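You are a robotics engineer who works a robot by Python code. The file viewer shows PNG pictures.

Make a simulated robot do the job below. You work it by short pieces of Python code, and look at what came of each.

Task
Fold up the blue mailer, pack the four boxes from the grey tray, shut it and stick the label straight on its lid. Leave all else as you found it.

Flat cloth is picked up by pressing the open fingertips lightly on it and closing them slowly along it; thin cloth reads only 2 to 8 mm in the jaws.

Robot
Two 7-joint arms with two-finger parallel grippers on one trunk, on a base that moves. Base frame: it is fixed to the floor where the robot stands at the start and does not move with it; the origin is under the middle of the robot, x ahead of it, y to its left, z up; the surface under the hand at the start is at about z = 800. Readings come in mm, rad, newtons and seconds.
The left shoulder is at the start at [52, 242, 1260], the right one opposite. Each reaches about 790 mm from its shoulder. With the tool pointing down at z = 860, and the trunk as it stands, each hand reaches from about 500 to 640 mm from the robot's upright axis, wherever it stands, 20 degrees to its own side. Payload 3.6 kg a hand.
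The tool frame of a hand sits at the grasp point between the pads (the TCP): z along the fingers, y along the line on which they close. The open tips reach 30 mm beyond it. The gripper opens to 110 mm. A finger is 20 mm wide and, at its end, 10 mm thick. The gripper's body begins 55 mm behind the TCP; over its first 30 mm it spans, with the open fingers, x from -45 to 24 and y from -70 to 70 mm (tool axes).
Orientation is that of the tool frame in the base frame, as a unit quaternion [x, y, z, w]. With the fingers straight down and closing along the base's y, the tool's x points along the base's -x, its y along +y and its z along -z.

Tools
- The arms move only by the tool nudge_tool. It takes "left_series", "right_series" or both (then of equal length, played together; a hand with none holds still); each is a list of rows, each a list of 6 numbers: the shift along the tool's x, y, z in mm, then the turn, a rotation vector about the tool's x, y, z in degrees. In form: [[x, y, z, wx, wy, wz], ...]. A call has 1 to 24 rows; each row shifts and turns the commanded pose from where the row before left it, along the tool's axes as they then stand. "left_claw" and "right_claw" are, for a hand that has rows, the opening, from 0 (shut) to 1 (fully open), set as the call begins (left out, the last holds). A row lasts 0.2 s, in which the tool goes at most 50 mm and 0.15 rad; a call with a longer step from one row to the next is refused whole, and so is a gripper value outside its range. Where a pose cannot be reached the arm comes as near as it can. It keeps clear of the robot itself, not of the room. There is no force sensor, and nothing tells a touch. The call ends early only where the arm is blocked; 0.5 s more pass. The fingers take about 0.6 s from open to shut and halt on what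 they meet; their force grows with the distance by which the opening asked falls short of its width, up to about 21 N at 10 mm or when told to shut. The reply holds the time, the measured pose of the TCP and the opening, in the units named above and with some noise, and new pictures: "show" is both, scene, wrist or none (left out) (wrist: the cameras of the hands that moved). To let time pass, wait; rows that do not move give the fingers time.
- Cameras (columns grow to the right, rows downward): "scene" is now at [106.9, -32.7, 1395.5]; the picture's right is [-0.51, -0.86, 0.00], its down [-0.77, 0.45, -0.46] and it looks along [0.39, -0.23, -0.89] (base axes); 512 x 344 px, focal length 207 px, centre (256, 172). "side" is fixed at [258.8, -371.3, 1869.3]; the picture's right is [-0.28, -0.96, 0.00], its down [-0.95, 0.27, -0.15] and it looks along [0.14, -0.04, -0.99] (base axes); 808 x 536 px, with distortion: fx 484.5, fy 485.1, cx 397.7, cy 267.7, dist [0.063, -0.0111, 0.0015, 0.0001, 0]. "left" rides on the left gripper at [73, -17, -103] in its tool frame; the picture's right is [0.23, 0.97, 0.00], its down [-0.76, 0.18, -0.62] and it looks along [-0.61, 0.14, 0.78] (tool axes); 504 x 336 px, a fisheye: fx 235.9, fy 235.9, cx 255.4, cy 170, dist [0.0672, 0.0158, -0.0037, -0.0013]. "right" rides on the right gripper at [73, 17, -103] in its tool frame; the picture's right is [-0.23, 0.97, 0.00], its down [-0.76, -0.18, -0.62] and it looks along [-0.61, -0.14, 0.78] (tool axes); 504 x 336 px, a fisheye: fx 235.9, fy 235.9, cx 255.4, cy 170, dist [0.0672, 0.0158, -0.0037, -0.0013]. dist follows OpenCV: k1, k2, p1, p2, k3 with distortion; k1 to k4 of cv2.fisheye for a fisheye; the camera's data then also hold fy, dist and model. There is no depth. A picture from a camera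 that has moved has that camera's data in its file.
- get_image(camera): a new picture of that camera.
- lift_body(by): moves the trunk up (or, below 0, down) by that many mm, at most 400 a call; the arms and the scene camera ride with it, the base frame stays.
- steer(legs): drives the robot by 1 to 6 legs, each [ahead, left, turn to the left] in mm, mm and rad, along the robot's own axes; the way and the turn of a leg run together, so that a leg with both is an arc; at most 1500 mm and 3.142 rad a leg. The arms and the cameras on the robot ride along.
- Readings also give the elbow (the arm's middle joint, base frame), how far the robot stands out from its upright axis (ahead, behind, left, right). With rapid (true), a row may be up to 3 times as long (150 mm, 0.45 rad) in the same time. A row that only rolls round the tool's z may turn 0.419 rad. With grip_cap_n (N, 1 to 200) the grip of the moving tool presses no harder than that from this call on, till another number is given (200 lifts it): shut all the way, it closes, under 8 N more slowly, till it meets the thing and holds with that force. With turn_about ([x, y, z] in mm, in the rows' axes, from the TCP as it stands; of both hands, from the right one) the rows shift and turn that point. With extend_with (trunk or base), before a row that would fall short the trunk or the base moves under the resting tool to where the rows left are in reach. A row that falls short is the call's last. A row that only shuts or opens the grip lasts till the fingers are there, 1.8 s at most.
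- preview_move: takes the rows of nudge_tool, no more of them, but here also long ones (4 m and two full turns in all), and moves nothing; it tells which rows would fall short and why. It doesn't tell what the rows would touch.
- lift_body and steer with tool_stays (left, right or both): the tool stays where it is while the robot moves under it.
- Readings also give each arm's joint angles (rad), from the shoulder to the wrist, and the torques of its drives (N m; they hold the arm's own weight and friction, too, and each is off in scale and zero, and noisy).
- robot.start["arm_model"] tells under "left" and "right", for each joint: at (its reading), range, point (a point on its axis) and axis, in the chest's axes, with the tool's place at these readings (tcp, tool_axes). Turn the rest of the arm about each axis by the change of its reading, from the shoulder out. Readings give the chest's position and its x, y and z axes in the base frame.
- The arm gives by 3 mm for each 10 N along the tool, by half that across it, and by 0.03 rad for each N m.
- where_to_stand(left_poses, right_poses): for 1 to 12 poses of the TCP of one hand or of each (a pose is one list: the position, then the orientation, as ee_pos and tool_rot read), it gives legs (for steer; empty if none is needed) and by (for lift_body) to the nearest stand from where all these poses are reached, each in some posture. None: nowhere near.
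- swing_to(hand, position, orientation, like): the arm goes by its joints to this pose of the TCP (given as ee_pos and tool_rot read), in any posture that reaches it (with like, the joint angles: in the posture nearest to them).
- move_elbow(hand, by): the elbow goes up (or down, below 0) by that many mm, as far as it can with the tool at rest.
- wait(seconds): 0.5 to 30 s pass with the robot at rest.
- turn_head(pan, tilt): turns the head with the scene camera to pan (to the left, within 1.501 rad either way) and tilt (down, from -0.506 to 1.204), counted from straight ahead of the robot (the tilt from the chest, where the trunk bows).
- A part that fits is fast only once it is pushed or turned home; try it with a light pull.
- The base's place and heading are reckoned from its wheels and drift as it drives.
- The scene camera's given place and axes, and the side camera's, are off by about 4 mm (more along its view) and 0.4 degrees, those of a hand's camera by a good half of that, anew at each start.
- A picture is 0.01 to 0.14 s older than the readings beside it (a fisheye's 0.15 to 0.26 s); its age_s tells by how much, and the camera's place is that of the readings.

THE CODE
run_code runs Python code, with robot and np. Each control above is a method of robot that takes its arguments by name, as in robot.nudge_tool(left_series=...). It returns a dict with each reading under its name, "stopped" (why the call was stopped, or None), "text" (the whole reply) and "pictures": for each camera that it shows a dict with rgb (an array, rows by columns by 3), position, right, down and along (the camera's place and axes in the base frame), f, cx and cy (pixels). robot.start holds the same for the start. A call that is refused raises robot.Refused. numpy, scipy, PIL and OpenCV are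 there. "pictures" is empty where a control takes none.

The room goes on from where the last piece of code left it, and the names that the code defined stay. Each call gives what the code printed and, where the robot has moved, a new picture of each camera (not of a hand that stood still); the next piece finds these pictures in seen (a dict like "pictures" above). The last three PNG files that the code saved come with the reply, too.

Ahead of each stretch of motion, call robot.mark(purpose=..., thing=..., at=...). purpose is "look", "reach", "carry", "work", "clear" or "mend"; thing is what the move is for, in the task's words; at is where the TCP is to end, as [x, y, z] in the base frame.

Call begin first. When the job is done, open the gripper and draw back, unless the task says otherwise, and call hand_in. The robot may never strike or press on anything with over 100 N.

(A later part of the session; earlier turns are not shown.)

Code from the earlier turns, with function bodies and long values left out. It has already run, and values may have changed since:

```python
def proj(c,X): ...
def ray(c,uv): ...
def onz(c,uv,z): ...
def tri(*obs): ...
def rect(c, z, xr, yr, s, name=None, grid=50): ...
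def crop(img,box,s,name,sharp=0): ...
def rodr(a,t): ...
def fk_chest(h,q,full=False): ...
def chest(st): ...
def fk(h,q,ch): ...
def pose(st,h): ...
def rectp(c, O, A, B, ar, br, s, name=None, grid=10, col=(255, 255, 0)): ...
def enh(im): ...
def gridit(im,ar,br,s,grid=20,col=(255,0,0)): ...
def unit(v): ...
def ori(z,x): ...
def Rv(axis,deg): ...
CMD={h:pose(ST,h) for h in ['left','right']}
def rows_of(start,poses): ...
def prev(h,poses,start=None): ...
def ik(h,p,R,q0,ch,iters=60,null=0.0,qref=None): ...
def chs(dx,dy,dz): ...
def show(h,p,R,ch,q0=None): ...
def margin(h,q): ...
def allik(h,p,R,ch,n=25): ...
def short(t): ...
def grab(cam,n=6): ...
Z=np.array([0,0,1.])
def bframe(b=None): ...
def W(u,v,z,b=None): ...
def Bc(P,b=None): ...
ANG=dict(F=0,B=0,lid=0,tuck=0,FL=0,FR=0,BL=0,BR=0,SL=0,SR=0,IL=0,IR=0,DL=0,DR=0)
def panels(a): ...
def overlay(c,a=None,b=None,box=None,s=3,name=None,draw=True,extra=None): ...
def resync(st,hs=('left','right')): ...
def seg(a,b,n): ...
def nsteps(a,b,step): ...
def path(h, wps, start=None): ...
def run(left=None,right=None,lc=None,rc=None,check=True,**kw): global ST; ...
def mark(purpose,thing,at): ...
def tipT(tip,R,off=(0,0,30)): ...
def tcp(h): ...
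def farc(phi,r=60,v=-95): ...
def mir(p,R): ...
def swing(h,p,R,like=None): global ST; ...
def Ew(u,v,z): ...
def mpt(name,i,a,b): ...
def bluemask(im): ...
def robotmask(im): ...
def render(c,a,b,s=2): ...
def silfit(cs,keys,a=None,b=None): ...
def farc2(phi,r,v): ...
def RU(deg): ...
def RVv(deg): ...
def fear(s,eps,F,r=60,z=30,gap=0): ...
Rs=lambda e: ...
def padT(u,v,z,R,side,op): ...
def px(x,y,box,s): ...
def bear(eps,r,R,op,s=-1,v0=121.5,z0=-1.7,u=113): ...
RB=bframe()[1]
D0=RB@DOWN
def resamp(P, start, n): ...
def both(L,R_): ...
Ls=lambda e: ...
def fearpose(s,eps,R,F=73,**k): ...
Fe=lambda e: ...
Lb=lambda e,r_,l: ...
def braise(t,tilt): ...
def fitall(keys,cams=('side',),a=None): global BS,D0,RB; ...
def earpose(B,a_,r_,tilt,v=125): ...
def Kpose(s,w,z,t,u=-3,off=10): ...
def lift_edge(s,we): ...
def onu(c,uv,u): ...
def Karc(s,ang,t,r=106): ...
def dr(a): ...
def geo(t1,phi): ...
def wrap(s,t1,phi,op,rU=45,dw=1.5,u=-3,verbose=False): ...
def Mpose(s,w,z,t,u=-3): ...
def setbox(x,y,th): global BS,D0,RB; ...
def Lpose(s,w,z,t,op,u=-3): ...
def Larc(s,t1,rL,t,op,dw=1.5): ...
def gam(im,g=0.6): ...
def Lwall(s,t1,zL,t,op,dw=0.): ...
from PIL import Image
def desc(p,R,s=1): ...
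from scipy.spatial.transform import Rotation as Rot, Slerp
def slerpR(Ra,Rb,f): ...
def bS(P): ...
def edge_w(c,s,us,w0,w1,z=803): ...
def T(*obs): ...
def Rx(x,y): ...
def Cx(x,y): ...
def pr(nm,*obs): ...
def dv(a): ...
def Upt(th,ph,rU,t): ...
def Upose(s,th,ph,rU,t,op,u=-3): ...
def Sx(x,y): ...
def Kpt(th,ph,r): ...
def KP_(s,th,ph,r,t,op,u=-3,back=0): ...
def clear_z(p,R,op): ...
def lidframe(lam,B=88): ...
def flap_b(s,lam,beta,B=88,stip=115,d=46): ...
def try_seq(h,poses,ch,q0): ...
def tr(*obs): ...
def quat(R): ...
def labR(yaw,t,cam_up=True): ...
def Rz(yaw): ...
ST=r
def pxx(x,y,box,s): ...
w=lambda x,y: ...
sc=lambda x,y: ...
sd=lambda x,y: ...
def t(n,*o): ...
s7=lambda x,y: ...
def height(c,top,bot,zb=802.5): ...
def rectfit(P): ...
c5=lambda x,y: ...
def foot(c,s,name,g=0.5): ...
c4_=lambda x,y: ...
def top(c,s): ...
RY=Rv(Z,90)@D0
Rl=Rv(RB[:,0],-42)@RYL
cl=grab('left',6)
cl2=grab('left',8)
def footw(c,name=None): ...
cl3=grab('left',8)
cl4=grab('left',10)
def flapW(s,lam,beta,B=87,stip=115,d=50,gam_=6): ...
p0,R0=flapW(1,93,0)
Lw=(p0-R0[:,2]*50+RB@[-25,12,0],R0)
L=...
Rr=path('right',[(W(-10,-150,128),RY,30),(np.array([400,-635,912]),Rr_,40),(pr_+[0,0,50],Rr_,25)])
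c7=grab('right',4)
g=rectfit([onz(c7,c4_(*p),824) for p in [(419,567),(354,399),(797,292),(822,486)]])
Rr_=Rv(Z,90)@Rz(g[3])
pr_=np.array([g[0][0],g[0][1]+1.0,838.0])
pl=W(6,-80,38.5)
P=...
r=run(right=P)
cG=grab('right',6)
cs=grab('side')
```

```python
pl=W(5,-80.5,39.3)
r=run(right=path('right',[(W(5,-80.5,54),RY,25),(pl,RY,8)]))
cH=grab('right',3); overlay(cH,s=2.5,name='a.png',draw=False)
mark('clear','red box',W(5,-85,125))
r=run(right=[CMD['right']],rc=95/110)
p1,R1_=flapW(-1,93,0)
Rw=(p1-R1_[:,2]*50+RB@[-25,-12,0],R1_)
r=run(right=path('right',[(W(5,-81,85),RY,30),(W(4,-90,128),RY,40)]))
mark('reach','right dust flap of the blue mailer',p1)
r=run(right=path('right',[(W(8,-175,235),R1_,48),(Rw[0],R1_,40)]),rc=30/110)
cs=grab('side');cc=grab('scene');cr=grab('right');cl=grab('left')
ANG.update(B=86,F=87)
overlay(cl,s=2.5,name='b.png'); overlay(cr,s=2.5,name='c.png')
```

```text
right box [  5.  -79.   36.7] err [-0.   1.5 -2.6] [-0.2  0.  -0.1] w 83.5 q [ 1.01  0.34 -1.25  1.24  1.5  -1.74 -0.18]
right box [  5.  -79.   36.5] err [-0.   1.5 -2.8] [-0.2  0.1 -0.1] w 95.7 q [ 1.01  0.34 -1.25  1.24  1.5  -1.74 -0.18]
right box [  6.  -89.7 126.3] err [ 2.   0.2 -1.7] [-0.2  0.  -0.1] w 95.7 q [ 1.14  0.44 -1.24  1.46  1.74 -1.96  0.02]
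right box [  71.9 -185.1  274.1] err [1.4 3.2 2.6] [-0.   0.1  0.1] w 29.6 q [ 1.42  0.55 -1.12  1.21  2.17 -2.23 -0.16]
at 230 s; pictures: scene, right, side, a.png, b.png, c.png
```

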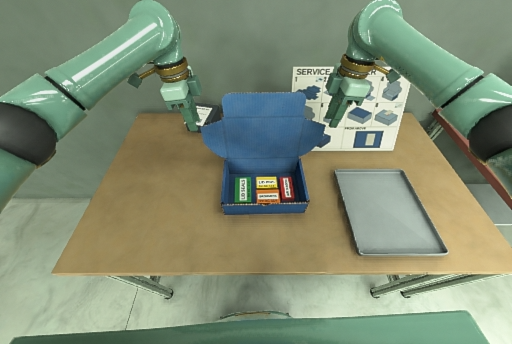

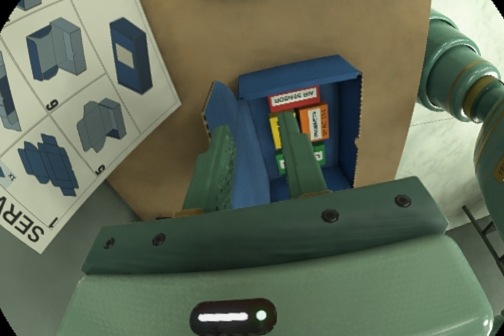

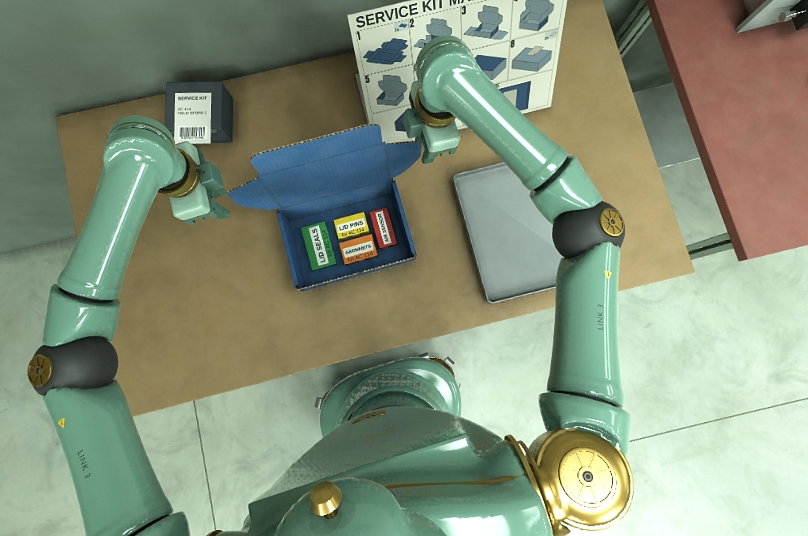

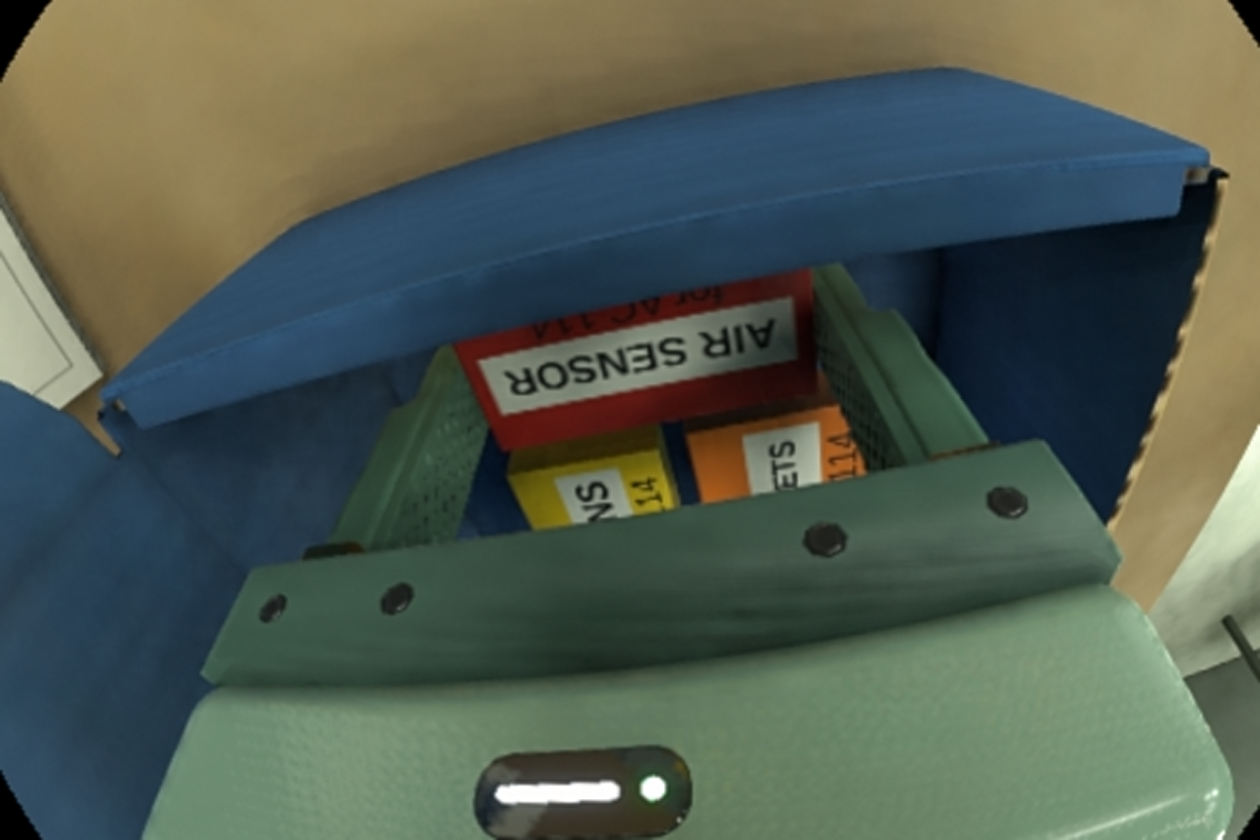

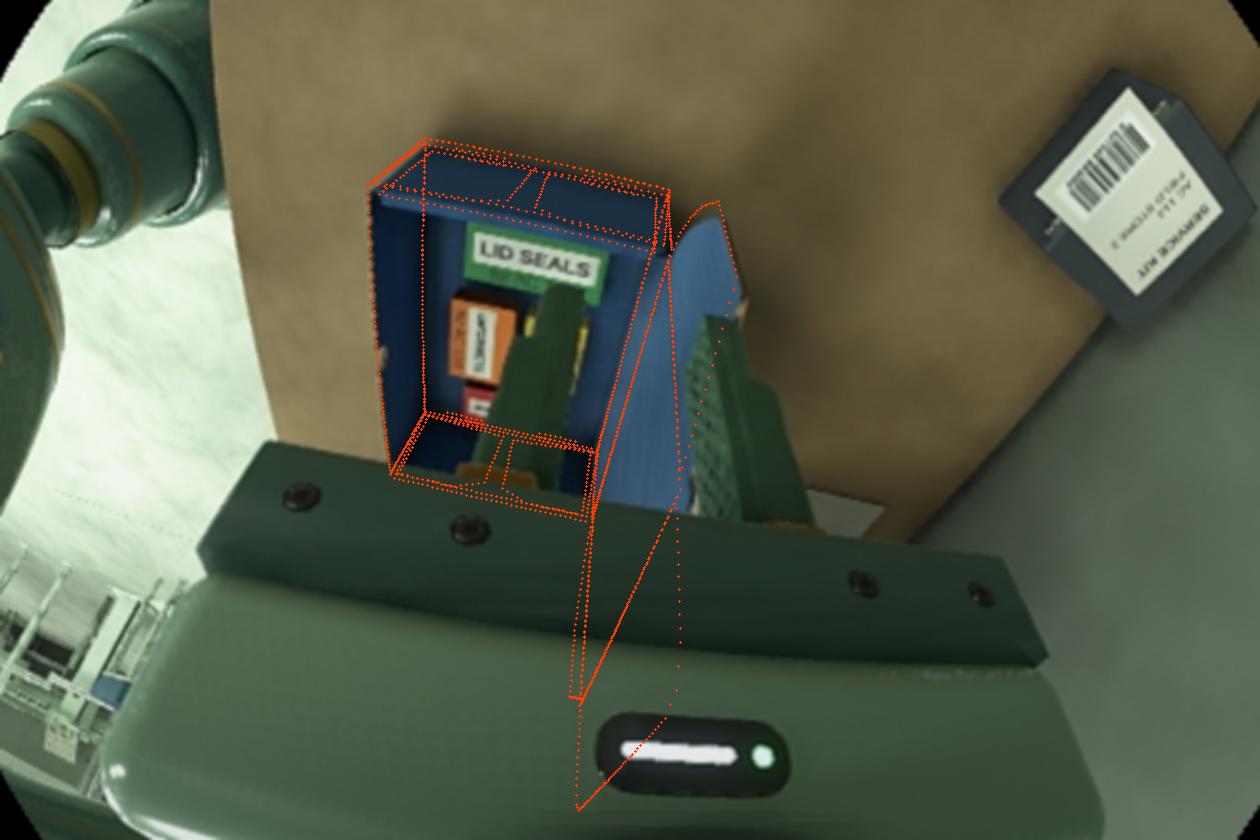

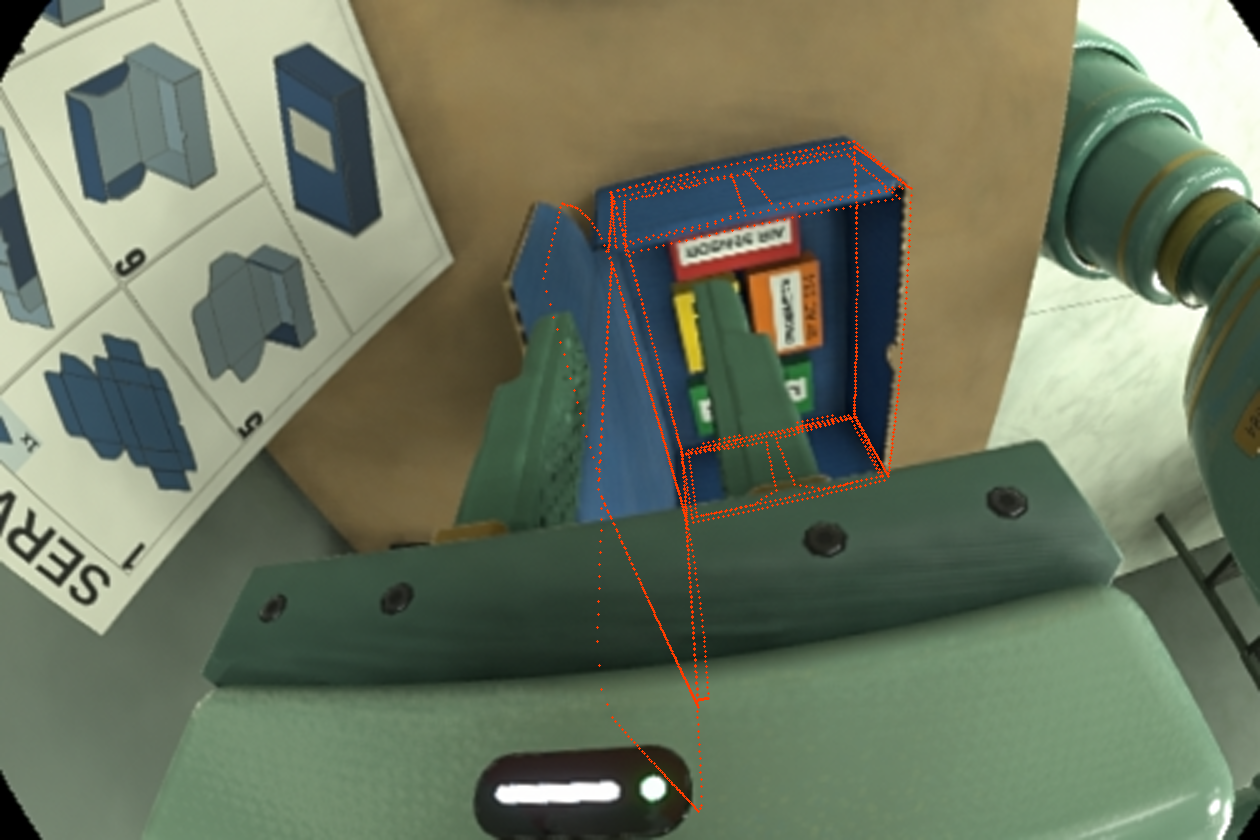

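```python
crop(gam(cr['rgb'],0.7),(190,40,380,215),6,'a.png',0.4)
crop(gam(cl['rgb'],0.6),(130,40,320,215),6,'b.png',0.4)
crop(cs['rgb'],(220,115,430,300),6,'c.png',0.4)
```

```text
at 230 s; pictures: a.png, b.png, c.png
```

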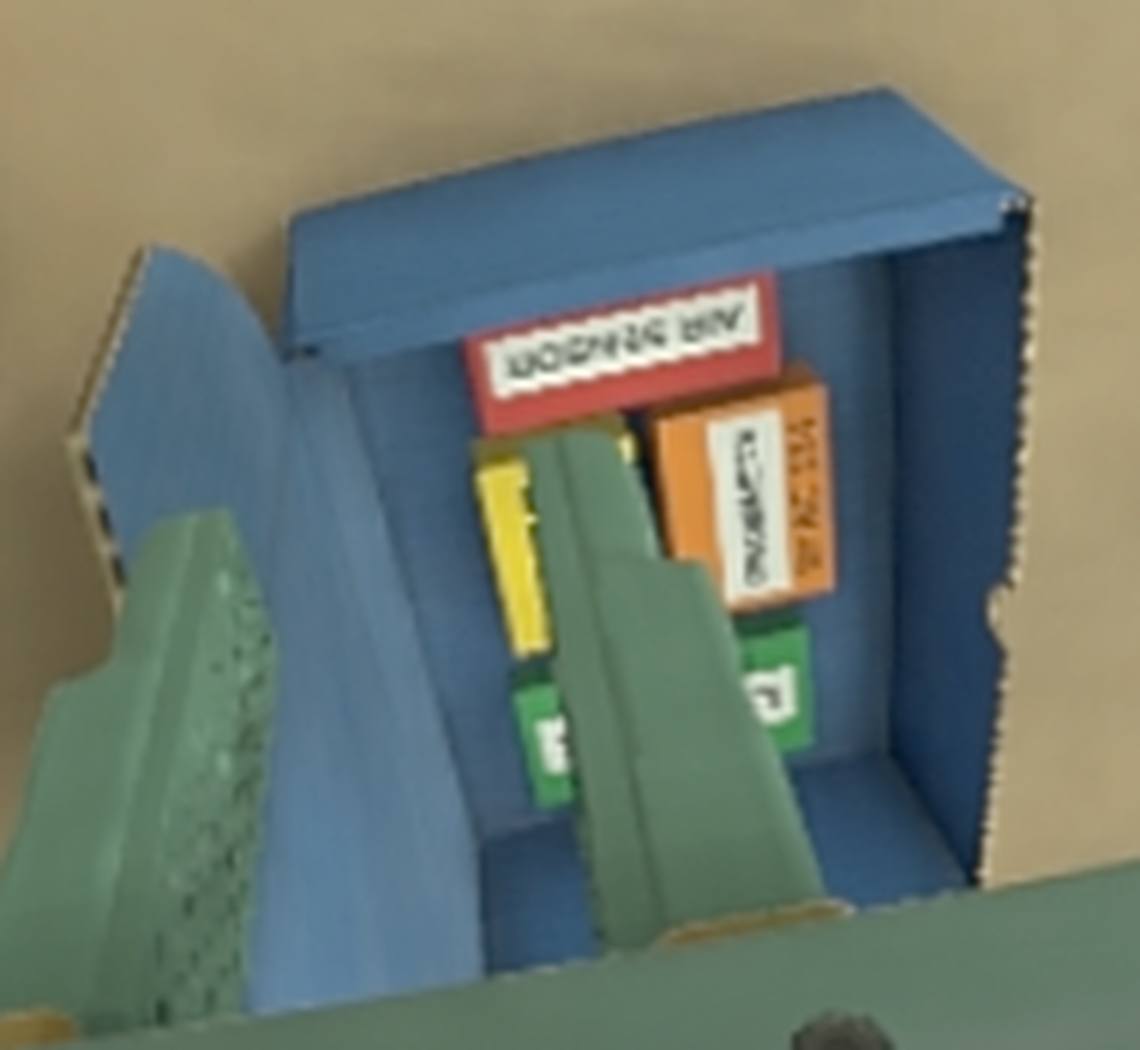

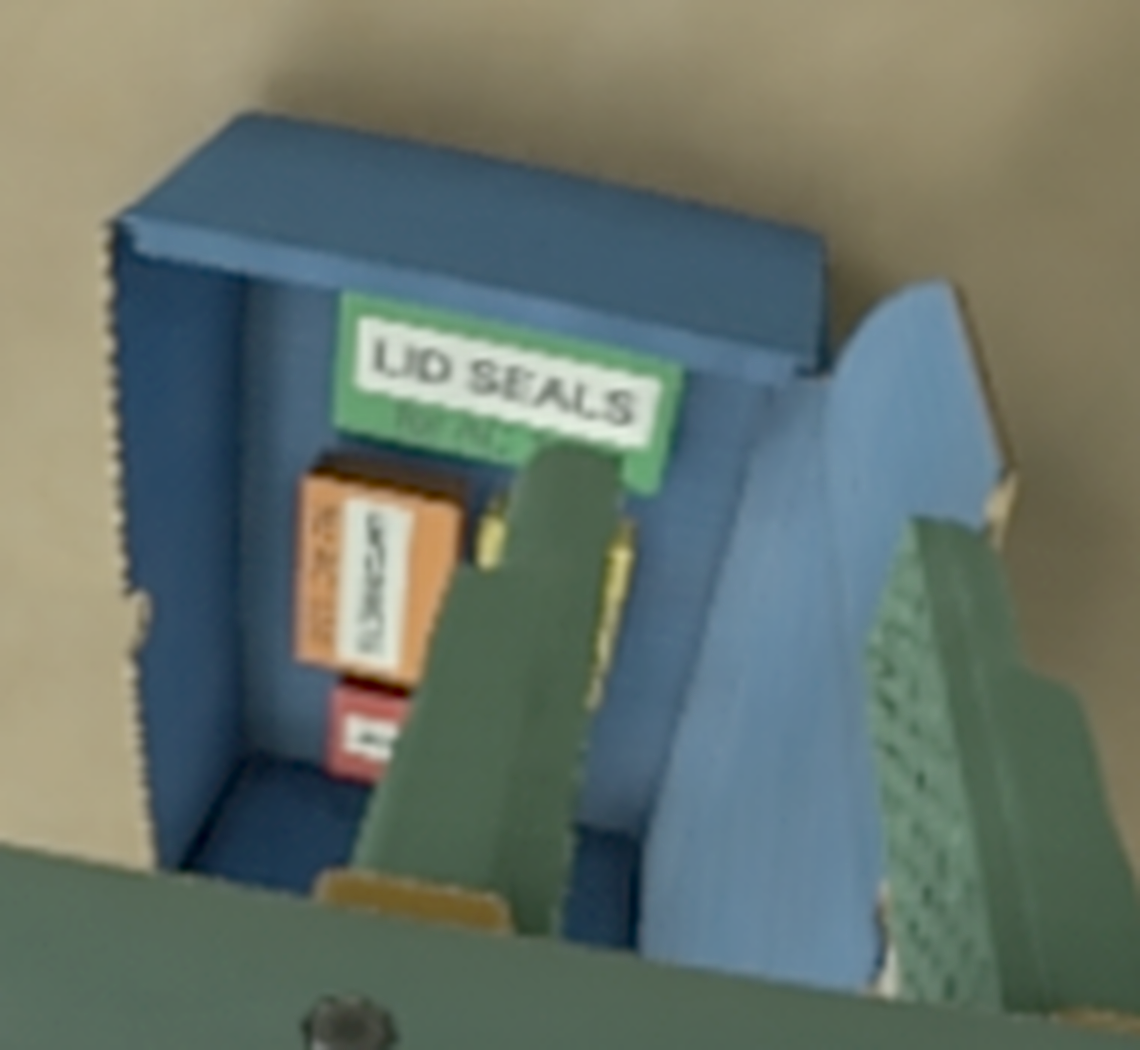

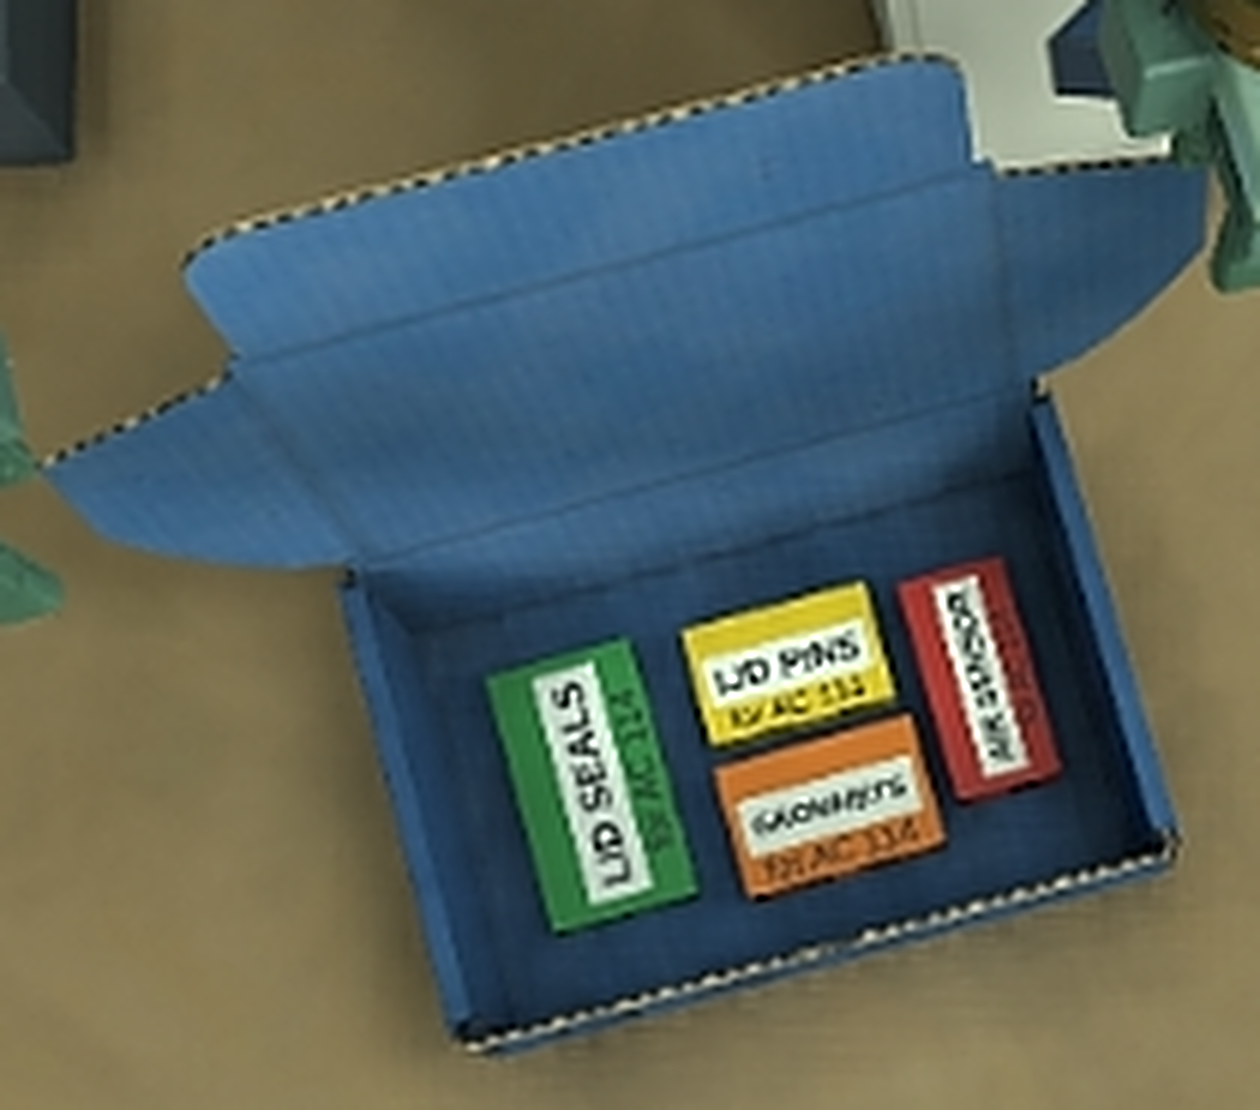

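```python
Rr6=lambda x,y:(cr,pxx(x,y,(190,40),6)); Ll6=lambda x,y:(cl,pxx(x,y,(130,40),6)); Ss6=lambda x,y:(cs,pxx(x,y,(220,115),6))
pr('Rflap top',Rr6(76,440),Ss6(1207,158)); pr('Rflap low',Rr6(146,248),Ss6(1203,245))
pr('Lflap top',Ll6(1010,478),Ss6(42,465)); pr('Lflap low',Ll6(952,283),Ss6(103,538))
pr('front top R',Rr6(1034,200),Ss6(1178,850)); pr('front top L',Ll6(108,222),Ss6(470,1048))
pr('notch',Rr6(990,610),Ll6(148,615))
pr('orange FR',Rr6(828,385),Ll6(298,662)); pr('orange FL',Rr6(835,592),Ll6(302,478))
pr('hinge R',Rr6(288,362),Ss6(1036,380)); pr('hinge L',Ll6(830,378),Ss6(350,568))
for n,o in [('R bot back',Rr6(291,217)),('R bot front',Rr6(890,86)),('L bot front',Ll6(245,113)),('L bot back',Ll6(823,237))]: print(n,Bc(onz(*o,802)).round(1))
for n,o in [('R roll back',Rr6(284,340)),('R roll front',Rr6(1022,190)),('L roll front',Ll6(122,212)),('L roll back',Ll6(822,358))]: print(n,Bc(onz(*o,879)).round(1))
for c,h,pts_ in [(cr,'right',[Rr6(225,510)[1],Rr6(522,440)[1]]),(cl,'left',[Ll6(912,518)[1],Ll6(622,455)[1]])]:
    pm,Rm=pose(robot.get_image(camera=h) if False else ST,h)
    for p in pts_:
        d=ray(c,p); t_=(30-(Rm.T@(c['position']-pm))[2])/(Rm.T@d)[2]; print(h,(Rm.T@(c['position']+t_*d-pm)).round(1))
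```

```text
Rflap top [ 106.7 -185.9  202.7] [1.9 1.9]
Rflap low [ 101.9 -186.2  140.9] [1.3 1.3]
Lflap top [ 99.6 182.3 212.7] [0.1 0.1]
Lflap low [ 93.2 183.4 158.2] [0.5 0.5]
front top R [ -83.3 -128.2   75.2] [0.4 0.4]
front top L [-84.6 122.4  78.2] [1.4 1.4]
notch [-79.5  -2.   71. ] [1.7 1.7]
orange FR [-49.1 -54.7  20.2] [2.3 2.3]
orange FL [-48.5  20.6  21.6] [2.5 2.5]
hinge R [  93.6 -125.8   73.9] [0.5 0.5]
hinge L [ 87.3 122.9  83.1] [0.2 0.2]
R bot back [  90.5 -132.1    1. ]
R bot front [ -75.6 -133.4    1. ]
L bot front [-79.7 122.5   1. ]
L bot back [ 82.4 122.2   1. ]
R roll back [  92.9 -133.1   78. ]
R roll front [ -78.6 -132.2   78. ]
L roll front [-80.  124.5  78. ]
L roll back [ 84.6 124.8  78. ]
right [ 11.1 -14.4  30. ]
right [11.9 17.2 30. ]
left [ 6.1 12.8 30. ]
left [  6.4 -18.4  30. ]
at 230 s; pictures: none, as the robot has not moved
```

```python
setbox(505.8,-331.0,0.3)
RY=Rv(Z,90)@D0; RYL=Rv(Z,-90)@D0
def lidseq(s):
    out=[]
    p,R=flapW(s,95.6,0,86); out.append((p-R[:,2]*38,R)); out.append((p,R))
    for t in np.linspace(0,1,5)[1:]: out.append(flapW(s,95.6-7.6*t,97*t,86+t))
    for lam in [75,62,50,41,33]: out.append(flapW(s,lam,97,87))
    p,R=out[-1]; out.append((p-R[:,2]*35,R))
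    return out
SQ={h:lidseq(s) for h,s in (('left',1),('right',-1))}
ch=chest(ST); QE={}
for h in SQ:
    q=np.array(ST[h+'_joint angles'])
    for p,R in SQ[h]:
        q,e,a=ik(h,p,R,q,ch,60,0.2); print(h,Bc(p).round(),round(e,1),round(a,3),q.round(2))
    QE[h]=q
print(robot.preview_move(left_series=rows_of(CMD['left'],SQ['left']),right_series=rows_of(CMD['right'],SQ['right']))['text'])
```

```text
left [105. 175. 259.] 0.0 0.0 [ 1.44  0.1  -0.92  0.68  1.9  -2.27 -0.27]
left [101. 171. 221.] 0.0 0.0 [ 1.33  0.07 -0.78  0.7   1.72 -2.25 -0.31]
left [ 74. 166. 223.] 0.0 0.0 [ 1.27  0.23 -0.95  1.08  1.85 -2.21  0.32]
left [ 51. 153. 223.] 0.0 0.0 [ 1.31  0.33 -1.13  1.3   1.88 -2.08  0.84]
left [ 35. 134. 222.] 0.0 0.0 [ 1.35  0.34 -1.25  1.41  1.85 -2.01  1.36]
left [ 28. 112. 220.] 0.0 0.0 [ 1.39  0.29 -1.33  1.42  1.82 -2.    1.86]
left [ -3. 112. 203.] 0.0 0.0 [ 1.26  0.38 -1.33  1.75  1.52 -1.98  2.04]
left [-29. 112. 180.] 0.1 0.0 [ 0.97  0.38 -1.21  1.95  1.12 -2.09  2.09]
left [-48. 112. 154.] 0.2 0.0 [ 0.54  0.28 -0.98  2.03  0.5  -1.97  1.76]
left [-59. 112. 132.] 0.1 0.0 [ 0.34  0.26 -0.94  2.01  0.07 -1.69  1.61]
left [-65. 112. 112.] 0.0 0.0 [ 0.21  0.25 -0.92  1.95 -0.27 -1.43  1.58]
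left [-96. 111. 128.] 0.0 0.0 [ 0.09  0.22 -0.88  2.06 -0.32 -1.45  1.5 ]
right [ 105. -175.  259.] 0.0 0.0 [ 1.42  0.3  -0.92  0.77  1.97 -2.32 -0.35]
right [ 101. -171.  221.] 0.0 0.0 [ 1.31  0.28 -0.81  0.79  1.83 -2.29 -0.39]
right [  74. -166.  223.] 0.0 0.0 [ 1.26  0.45 -0.96  1.15  1.93 -2.2   0.19]
right [  51. -153.  223.] 0.0 0.0 [ 1.28  0.55 -1.1   1.38  1.92 -2.07  0.7 ]
right [  35. -134.  222.] 0.0 0.0 [ 1.31  0.57 -1.2   1.52  1.87 -2.    1.22]
right [  28. -112.  220.] 0.0 0.0 [ 1.35  0.54 -1.28  1.57  1.84 -1.99  1.74]
right [  -3. -112.  203.] 0.0 0.0 [ 1.18  0.64 -1.23  1.88  1.51 -1.92  1.87]
right [ -29. -112.  180.] 0.1 0.0 [ 0.89  0.66 -1.09  2.09  1.1  -1.93  1.89]
right [ -48. -112.  154.] 0.1 0.0 [ 0.53  0.62 -0.93  2.17  0.6  -1.79  1.73]
right [ -59. -112.  132.] 0.1 0.0 [ 0.29  0.56 -0.83  2.16  0.18 -1.54  1.59]
right [ -65. -112.  112.] 0.0 0.0 [ 0.13  0.51 -0.77  2.09 -0.17 -1.28  1.54]
right [ -96. -111.  128.] 0.0 0.0 [ 0.    0.48 -0.71  2.21 -0.2  -1.31  1.47]
every row is in reach
at 230 s; pictures: scene, side
```

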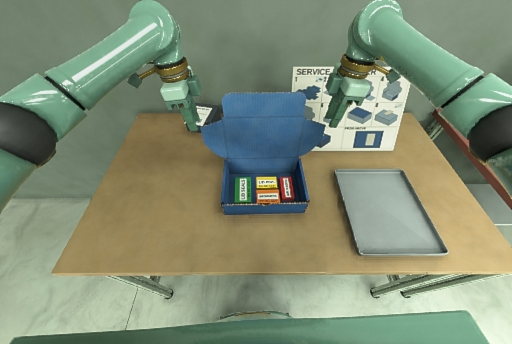

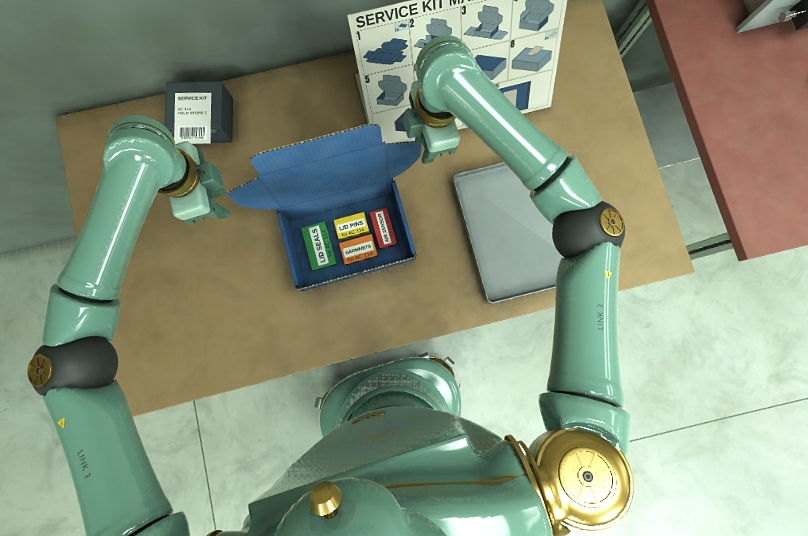

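```python
def trim(h,k=1.0):
    pm,Rm=pose(ST,h); p,R=CMD[h]
    CMD[h]=(p+k*(pm-p),Rot.from_rotvec(k*Rot.from_matrix(Rm@R.T).as_rotvec()).as_matrix()@R)
trim('left',0.6); trim('right',0.7)
mark('reach','dust flaps of the blue mailer',SQ['right'][1][0])
L=path('left',[(*SQ['left'][0],20)]); Rr=path('right',[(*SQ['right'][0],20)])
r=run(**both(L,Rr))
cl=grab('left',4); cr=grab('right',4)
ANG.update(B=86,lid=-1.6)
a=overlay(cl,box=(170,30,350,220),s=4); b=overlay(cr,box=(160,30,340,220),s=4)
Image.fromarray(np.hstack([a,b])).save('a.png')
```

```text
left box [103.6 174.8 259.1] err [-0.9 -0.4  0.2] [0.1 0.  0.1] w 30.0 q [ 1.51  0.14 -1.16  0.69  2.06 -2.15 -0.3 ]
right box [ 103.8 -176.1  258.8] err [-0.7 -1.  -0.1] [ 0.1 -0.   0.1] w 29.6 q [ 1.47  0.34 -1.09  0.78  2.07 -2.22 -0.39]
at 231 s; pictures: scene, right, left, side, a.png
```

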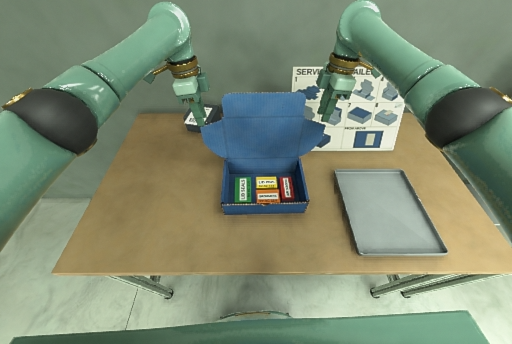

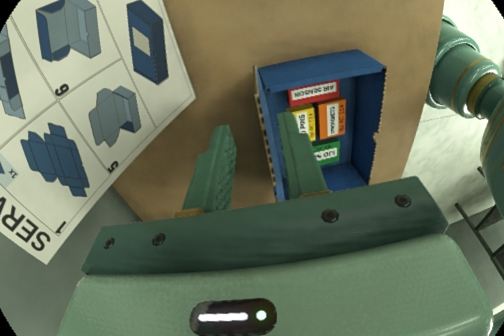

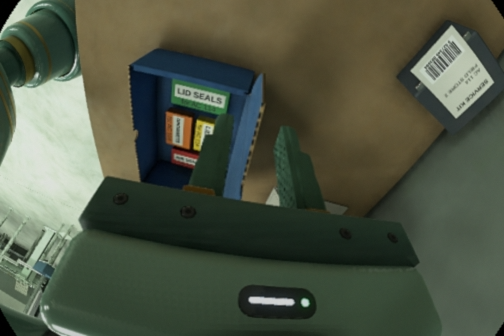

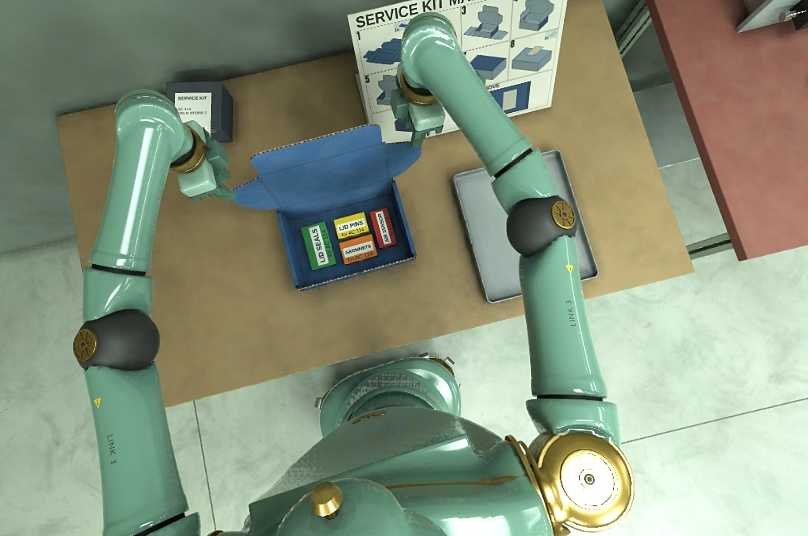

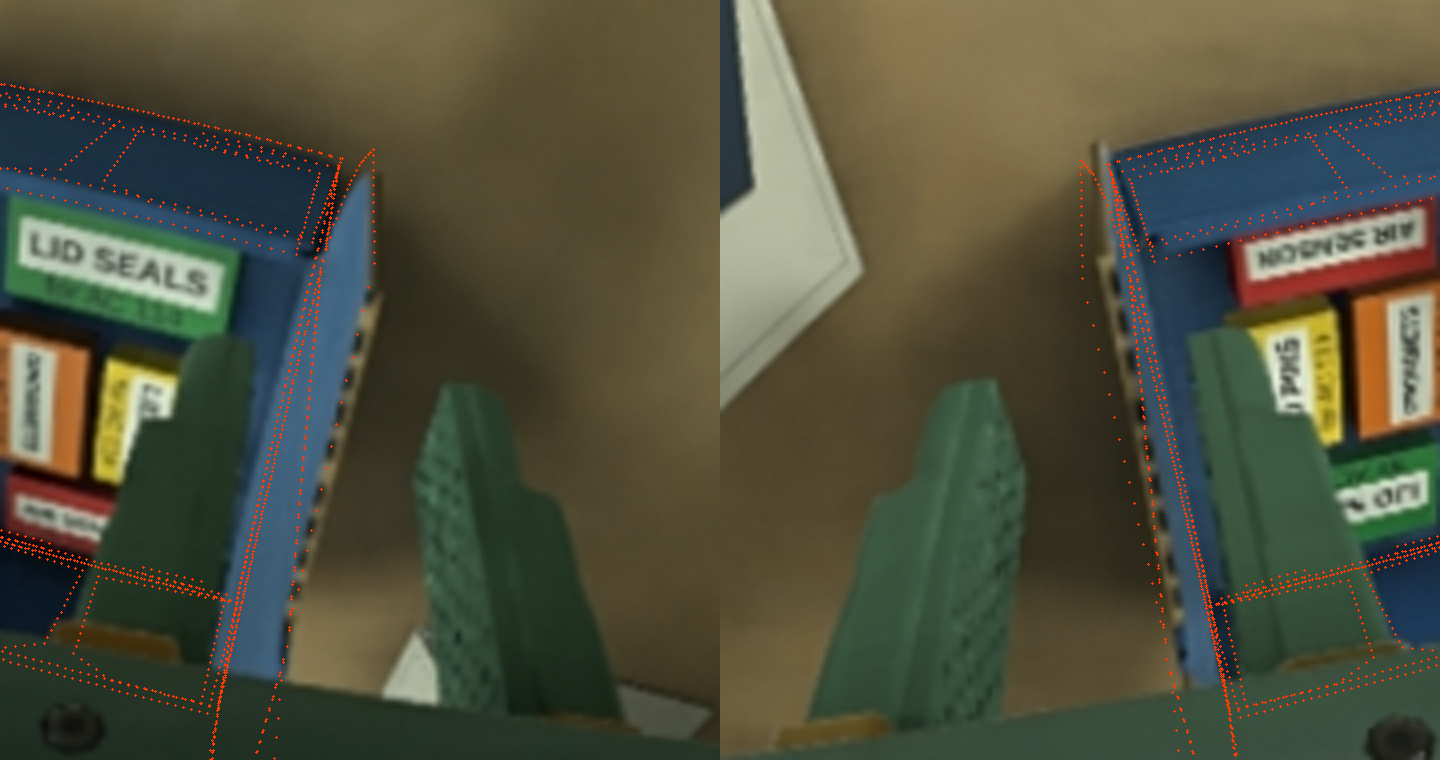

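```python
cl0,cr0=cl,cr
L=path('left',[(*SQ['left'][1],14)]); Rr=path('right',[(*SQ['right'][1],14)])
r=run(**both(L,Rr))
cl1=grab('left',4); cr1=grab('right',4)
r=run(left=[CMD['left']],right=[CMD['right']],lc=0,rc=0,grip_cap_n=15)
cl=grab('left',4); cr=grab('right',4)
a=overlay(cl,box=(170,20,350,220),s=4,draw=False); b=overlay(cr,box=(160,20,340,220),s=4,draw=False)
Image.fromarray(np.hstack([a,b])).save('a.png')
a=overlay(cl1,box=(170,20,350,220),s=4); b=overlay(cr1,box=(160,20,340,220),s=4)
Image.fromarray(np.hstack([a,b])).save('b.png')
```

```text
left box [101.2 172.9 220.7] err [ 0.4  1.7 -0.6] [0.1 0.  0.1] w 30.0 q [ 1.44  0.14 -1.16  0.71  1.98 -2.06 -0.35]
right box [  99.7 -171.8  219.7] err [-1.1 -0.7 -1.6] [ 0.1 -0.   0.1] w 29.6 q [ 1.4   0.34 -1.09  0.81  1.99 -2.13 -0.44]
left box [101.5 172.8 220.7] err [ 0.7  1.6 -0.6] [0.2 0.3 0.2] w 2.3 q [ 1.44  0.14 -1.16  0.7   1.98 -2.06 -0.35]
right box [ 100.2 -171.6  219.4] err [-0.6 -0.5 -1.9] [0.1 0.1 0.2] w 2.6 q [ 1.4   0.34 -1.09  0.8   1.99 -2.13 -0.44]
at 235 s; pictures: scene, right, left, side, a.png, b.png
```

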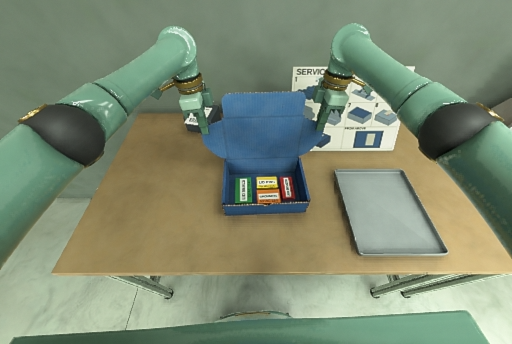

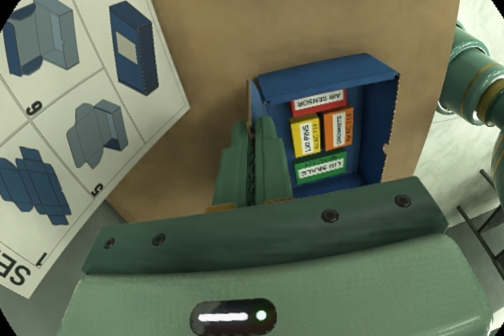

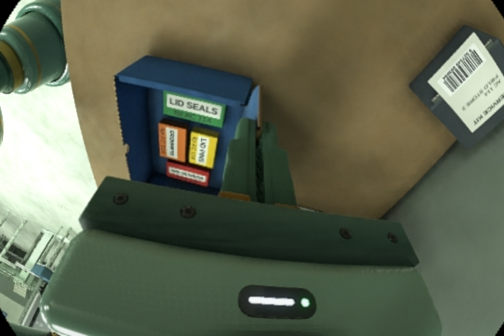

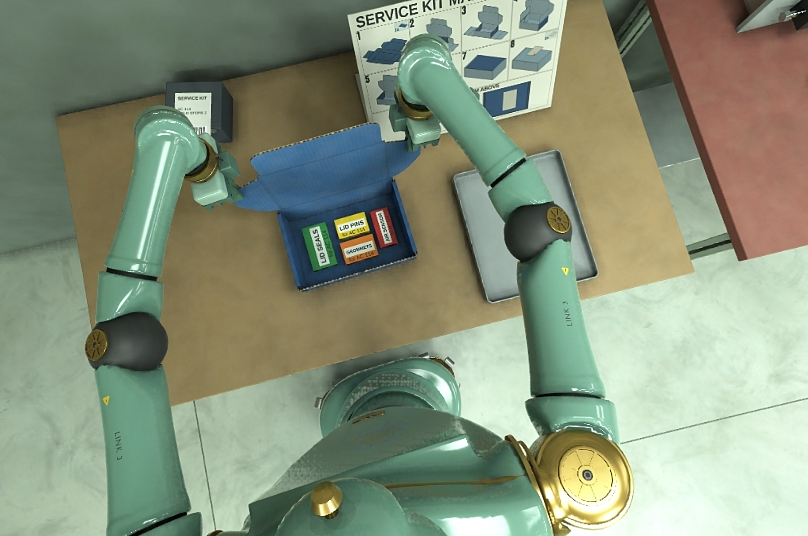

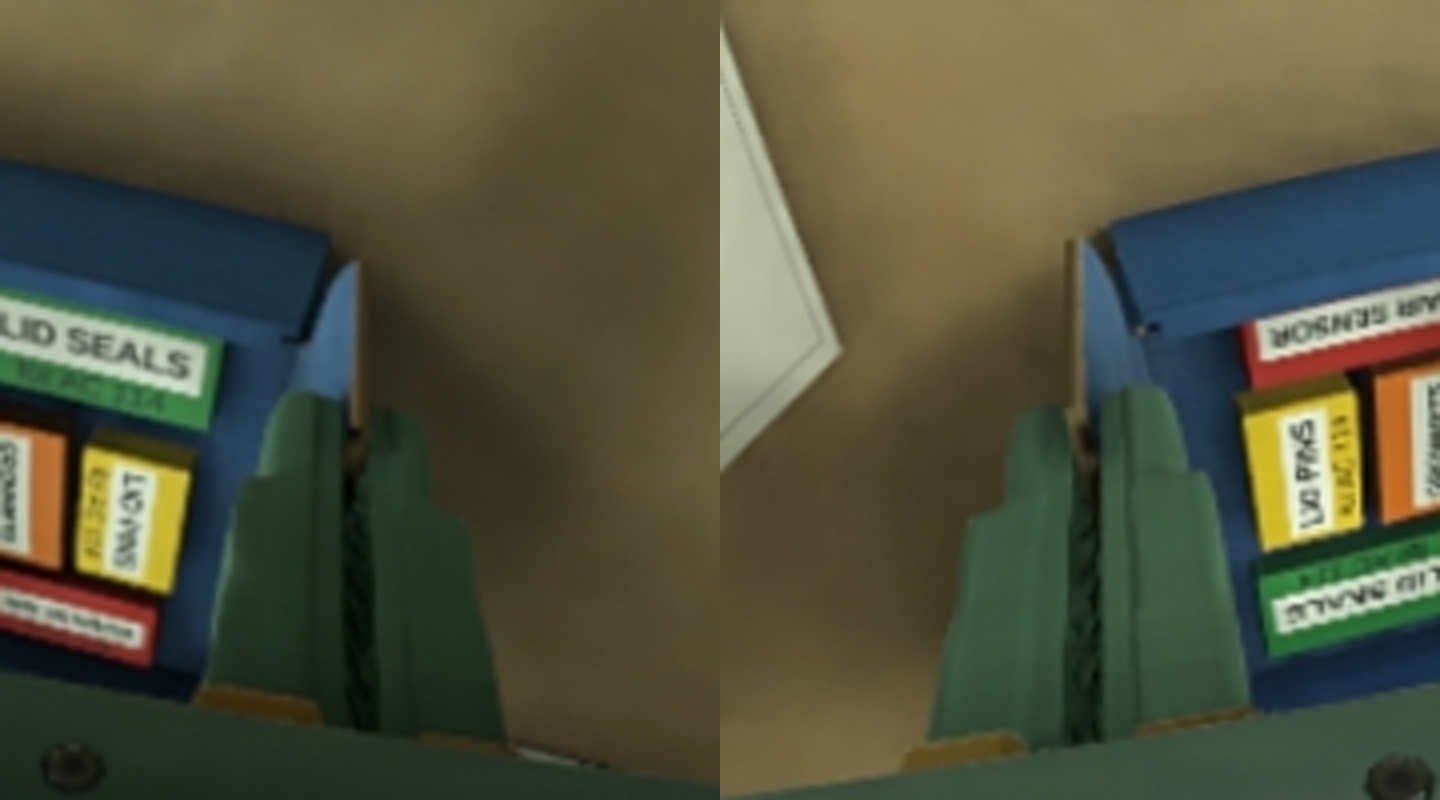

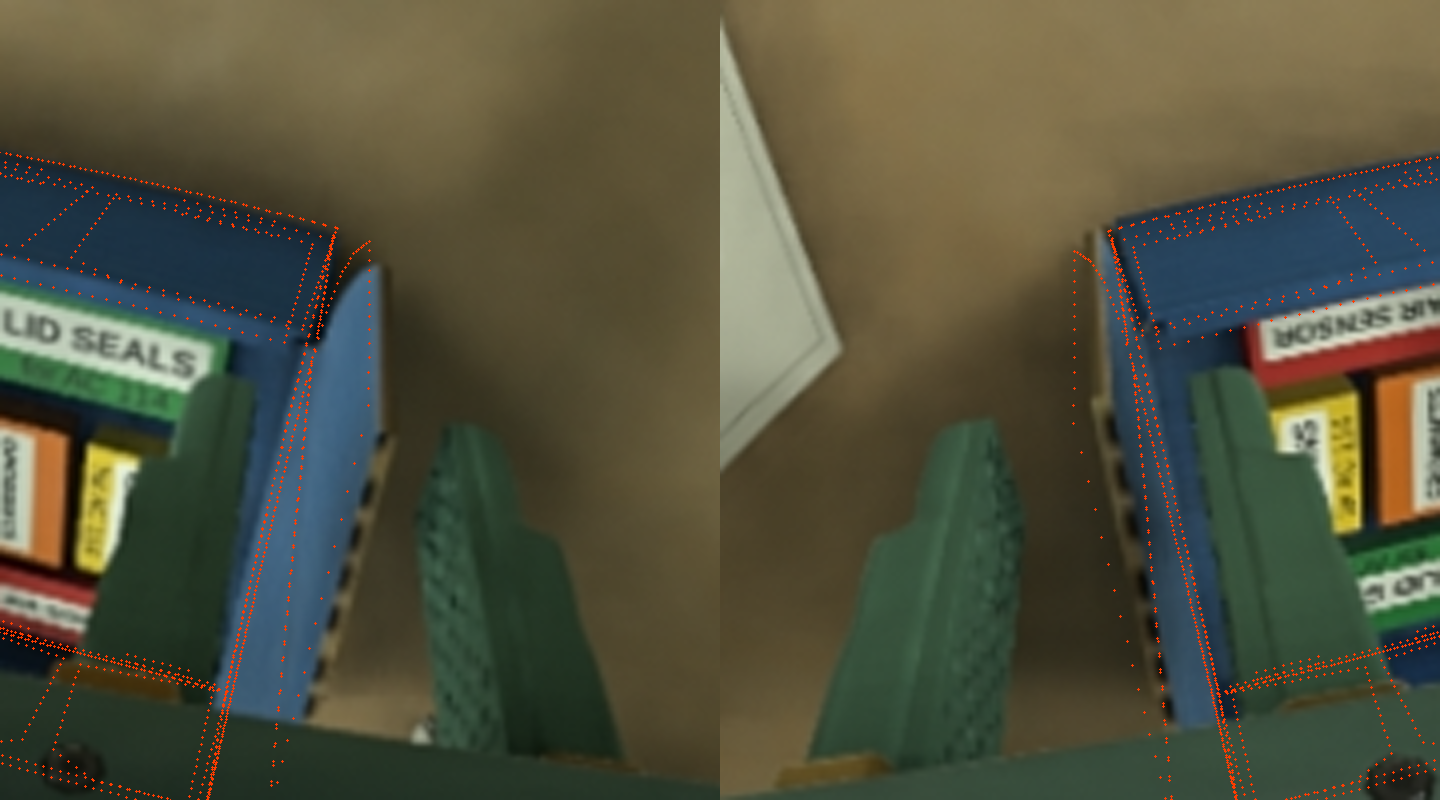

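```python
def rollseq(s): return [flapW(s,95.6-7.6*t,97*t,86+t,d=50+0.8*min(1,3*t)) for t in np.linspace(0,1,15)[1:]]
mark('work','dust flaps of the blue mailer: fold in',rollseq(-1)[-1][0])
r=run(left=rollseq(1),right=rollseq(-1))
cl=grab('left',4); cr=grab('right',4); cc=grab('scene',4)
ANG.update(B=87,lid=5,DL=97,DR=97)
overlay(cl,s=2.5,name='a.png'); overlay(cr,s=2.5,name='b.png'); crop(cc['rgb'],(190,60,340,230),6,'c.png',0.4)
```

```text
left box [ 25.3 111.4 219.6] err [-1.5 -0.1 -0.5] [-0.2  0.4 -0.1] w 2.4 q [ 1.5   0.31 -1.5   1.44  1.87 -1.84  1.83]
right box [  27.4 -112.   216.7] err [ 0.6 -0.6 -3.4] [-0.4 -0.   0.4] w 2.8 q [ 1.43  0.56 -1.4   1.57  1.85 -1.89  1.71]
at 239 s; pictures: scene, right, left, side, a.png, b.png, c.png
```

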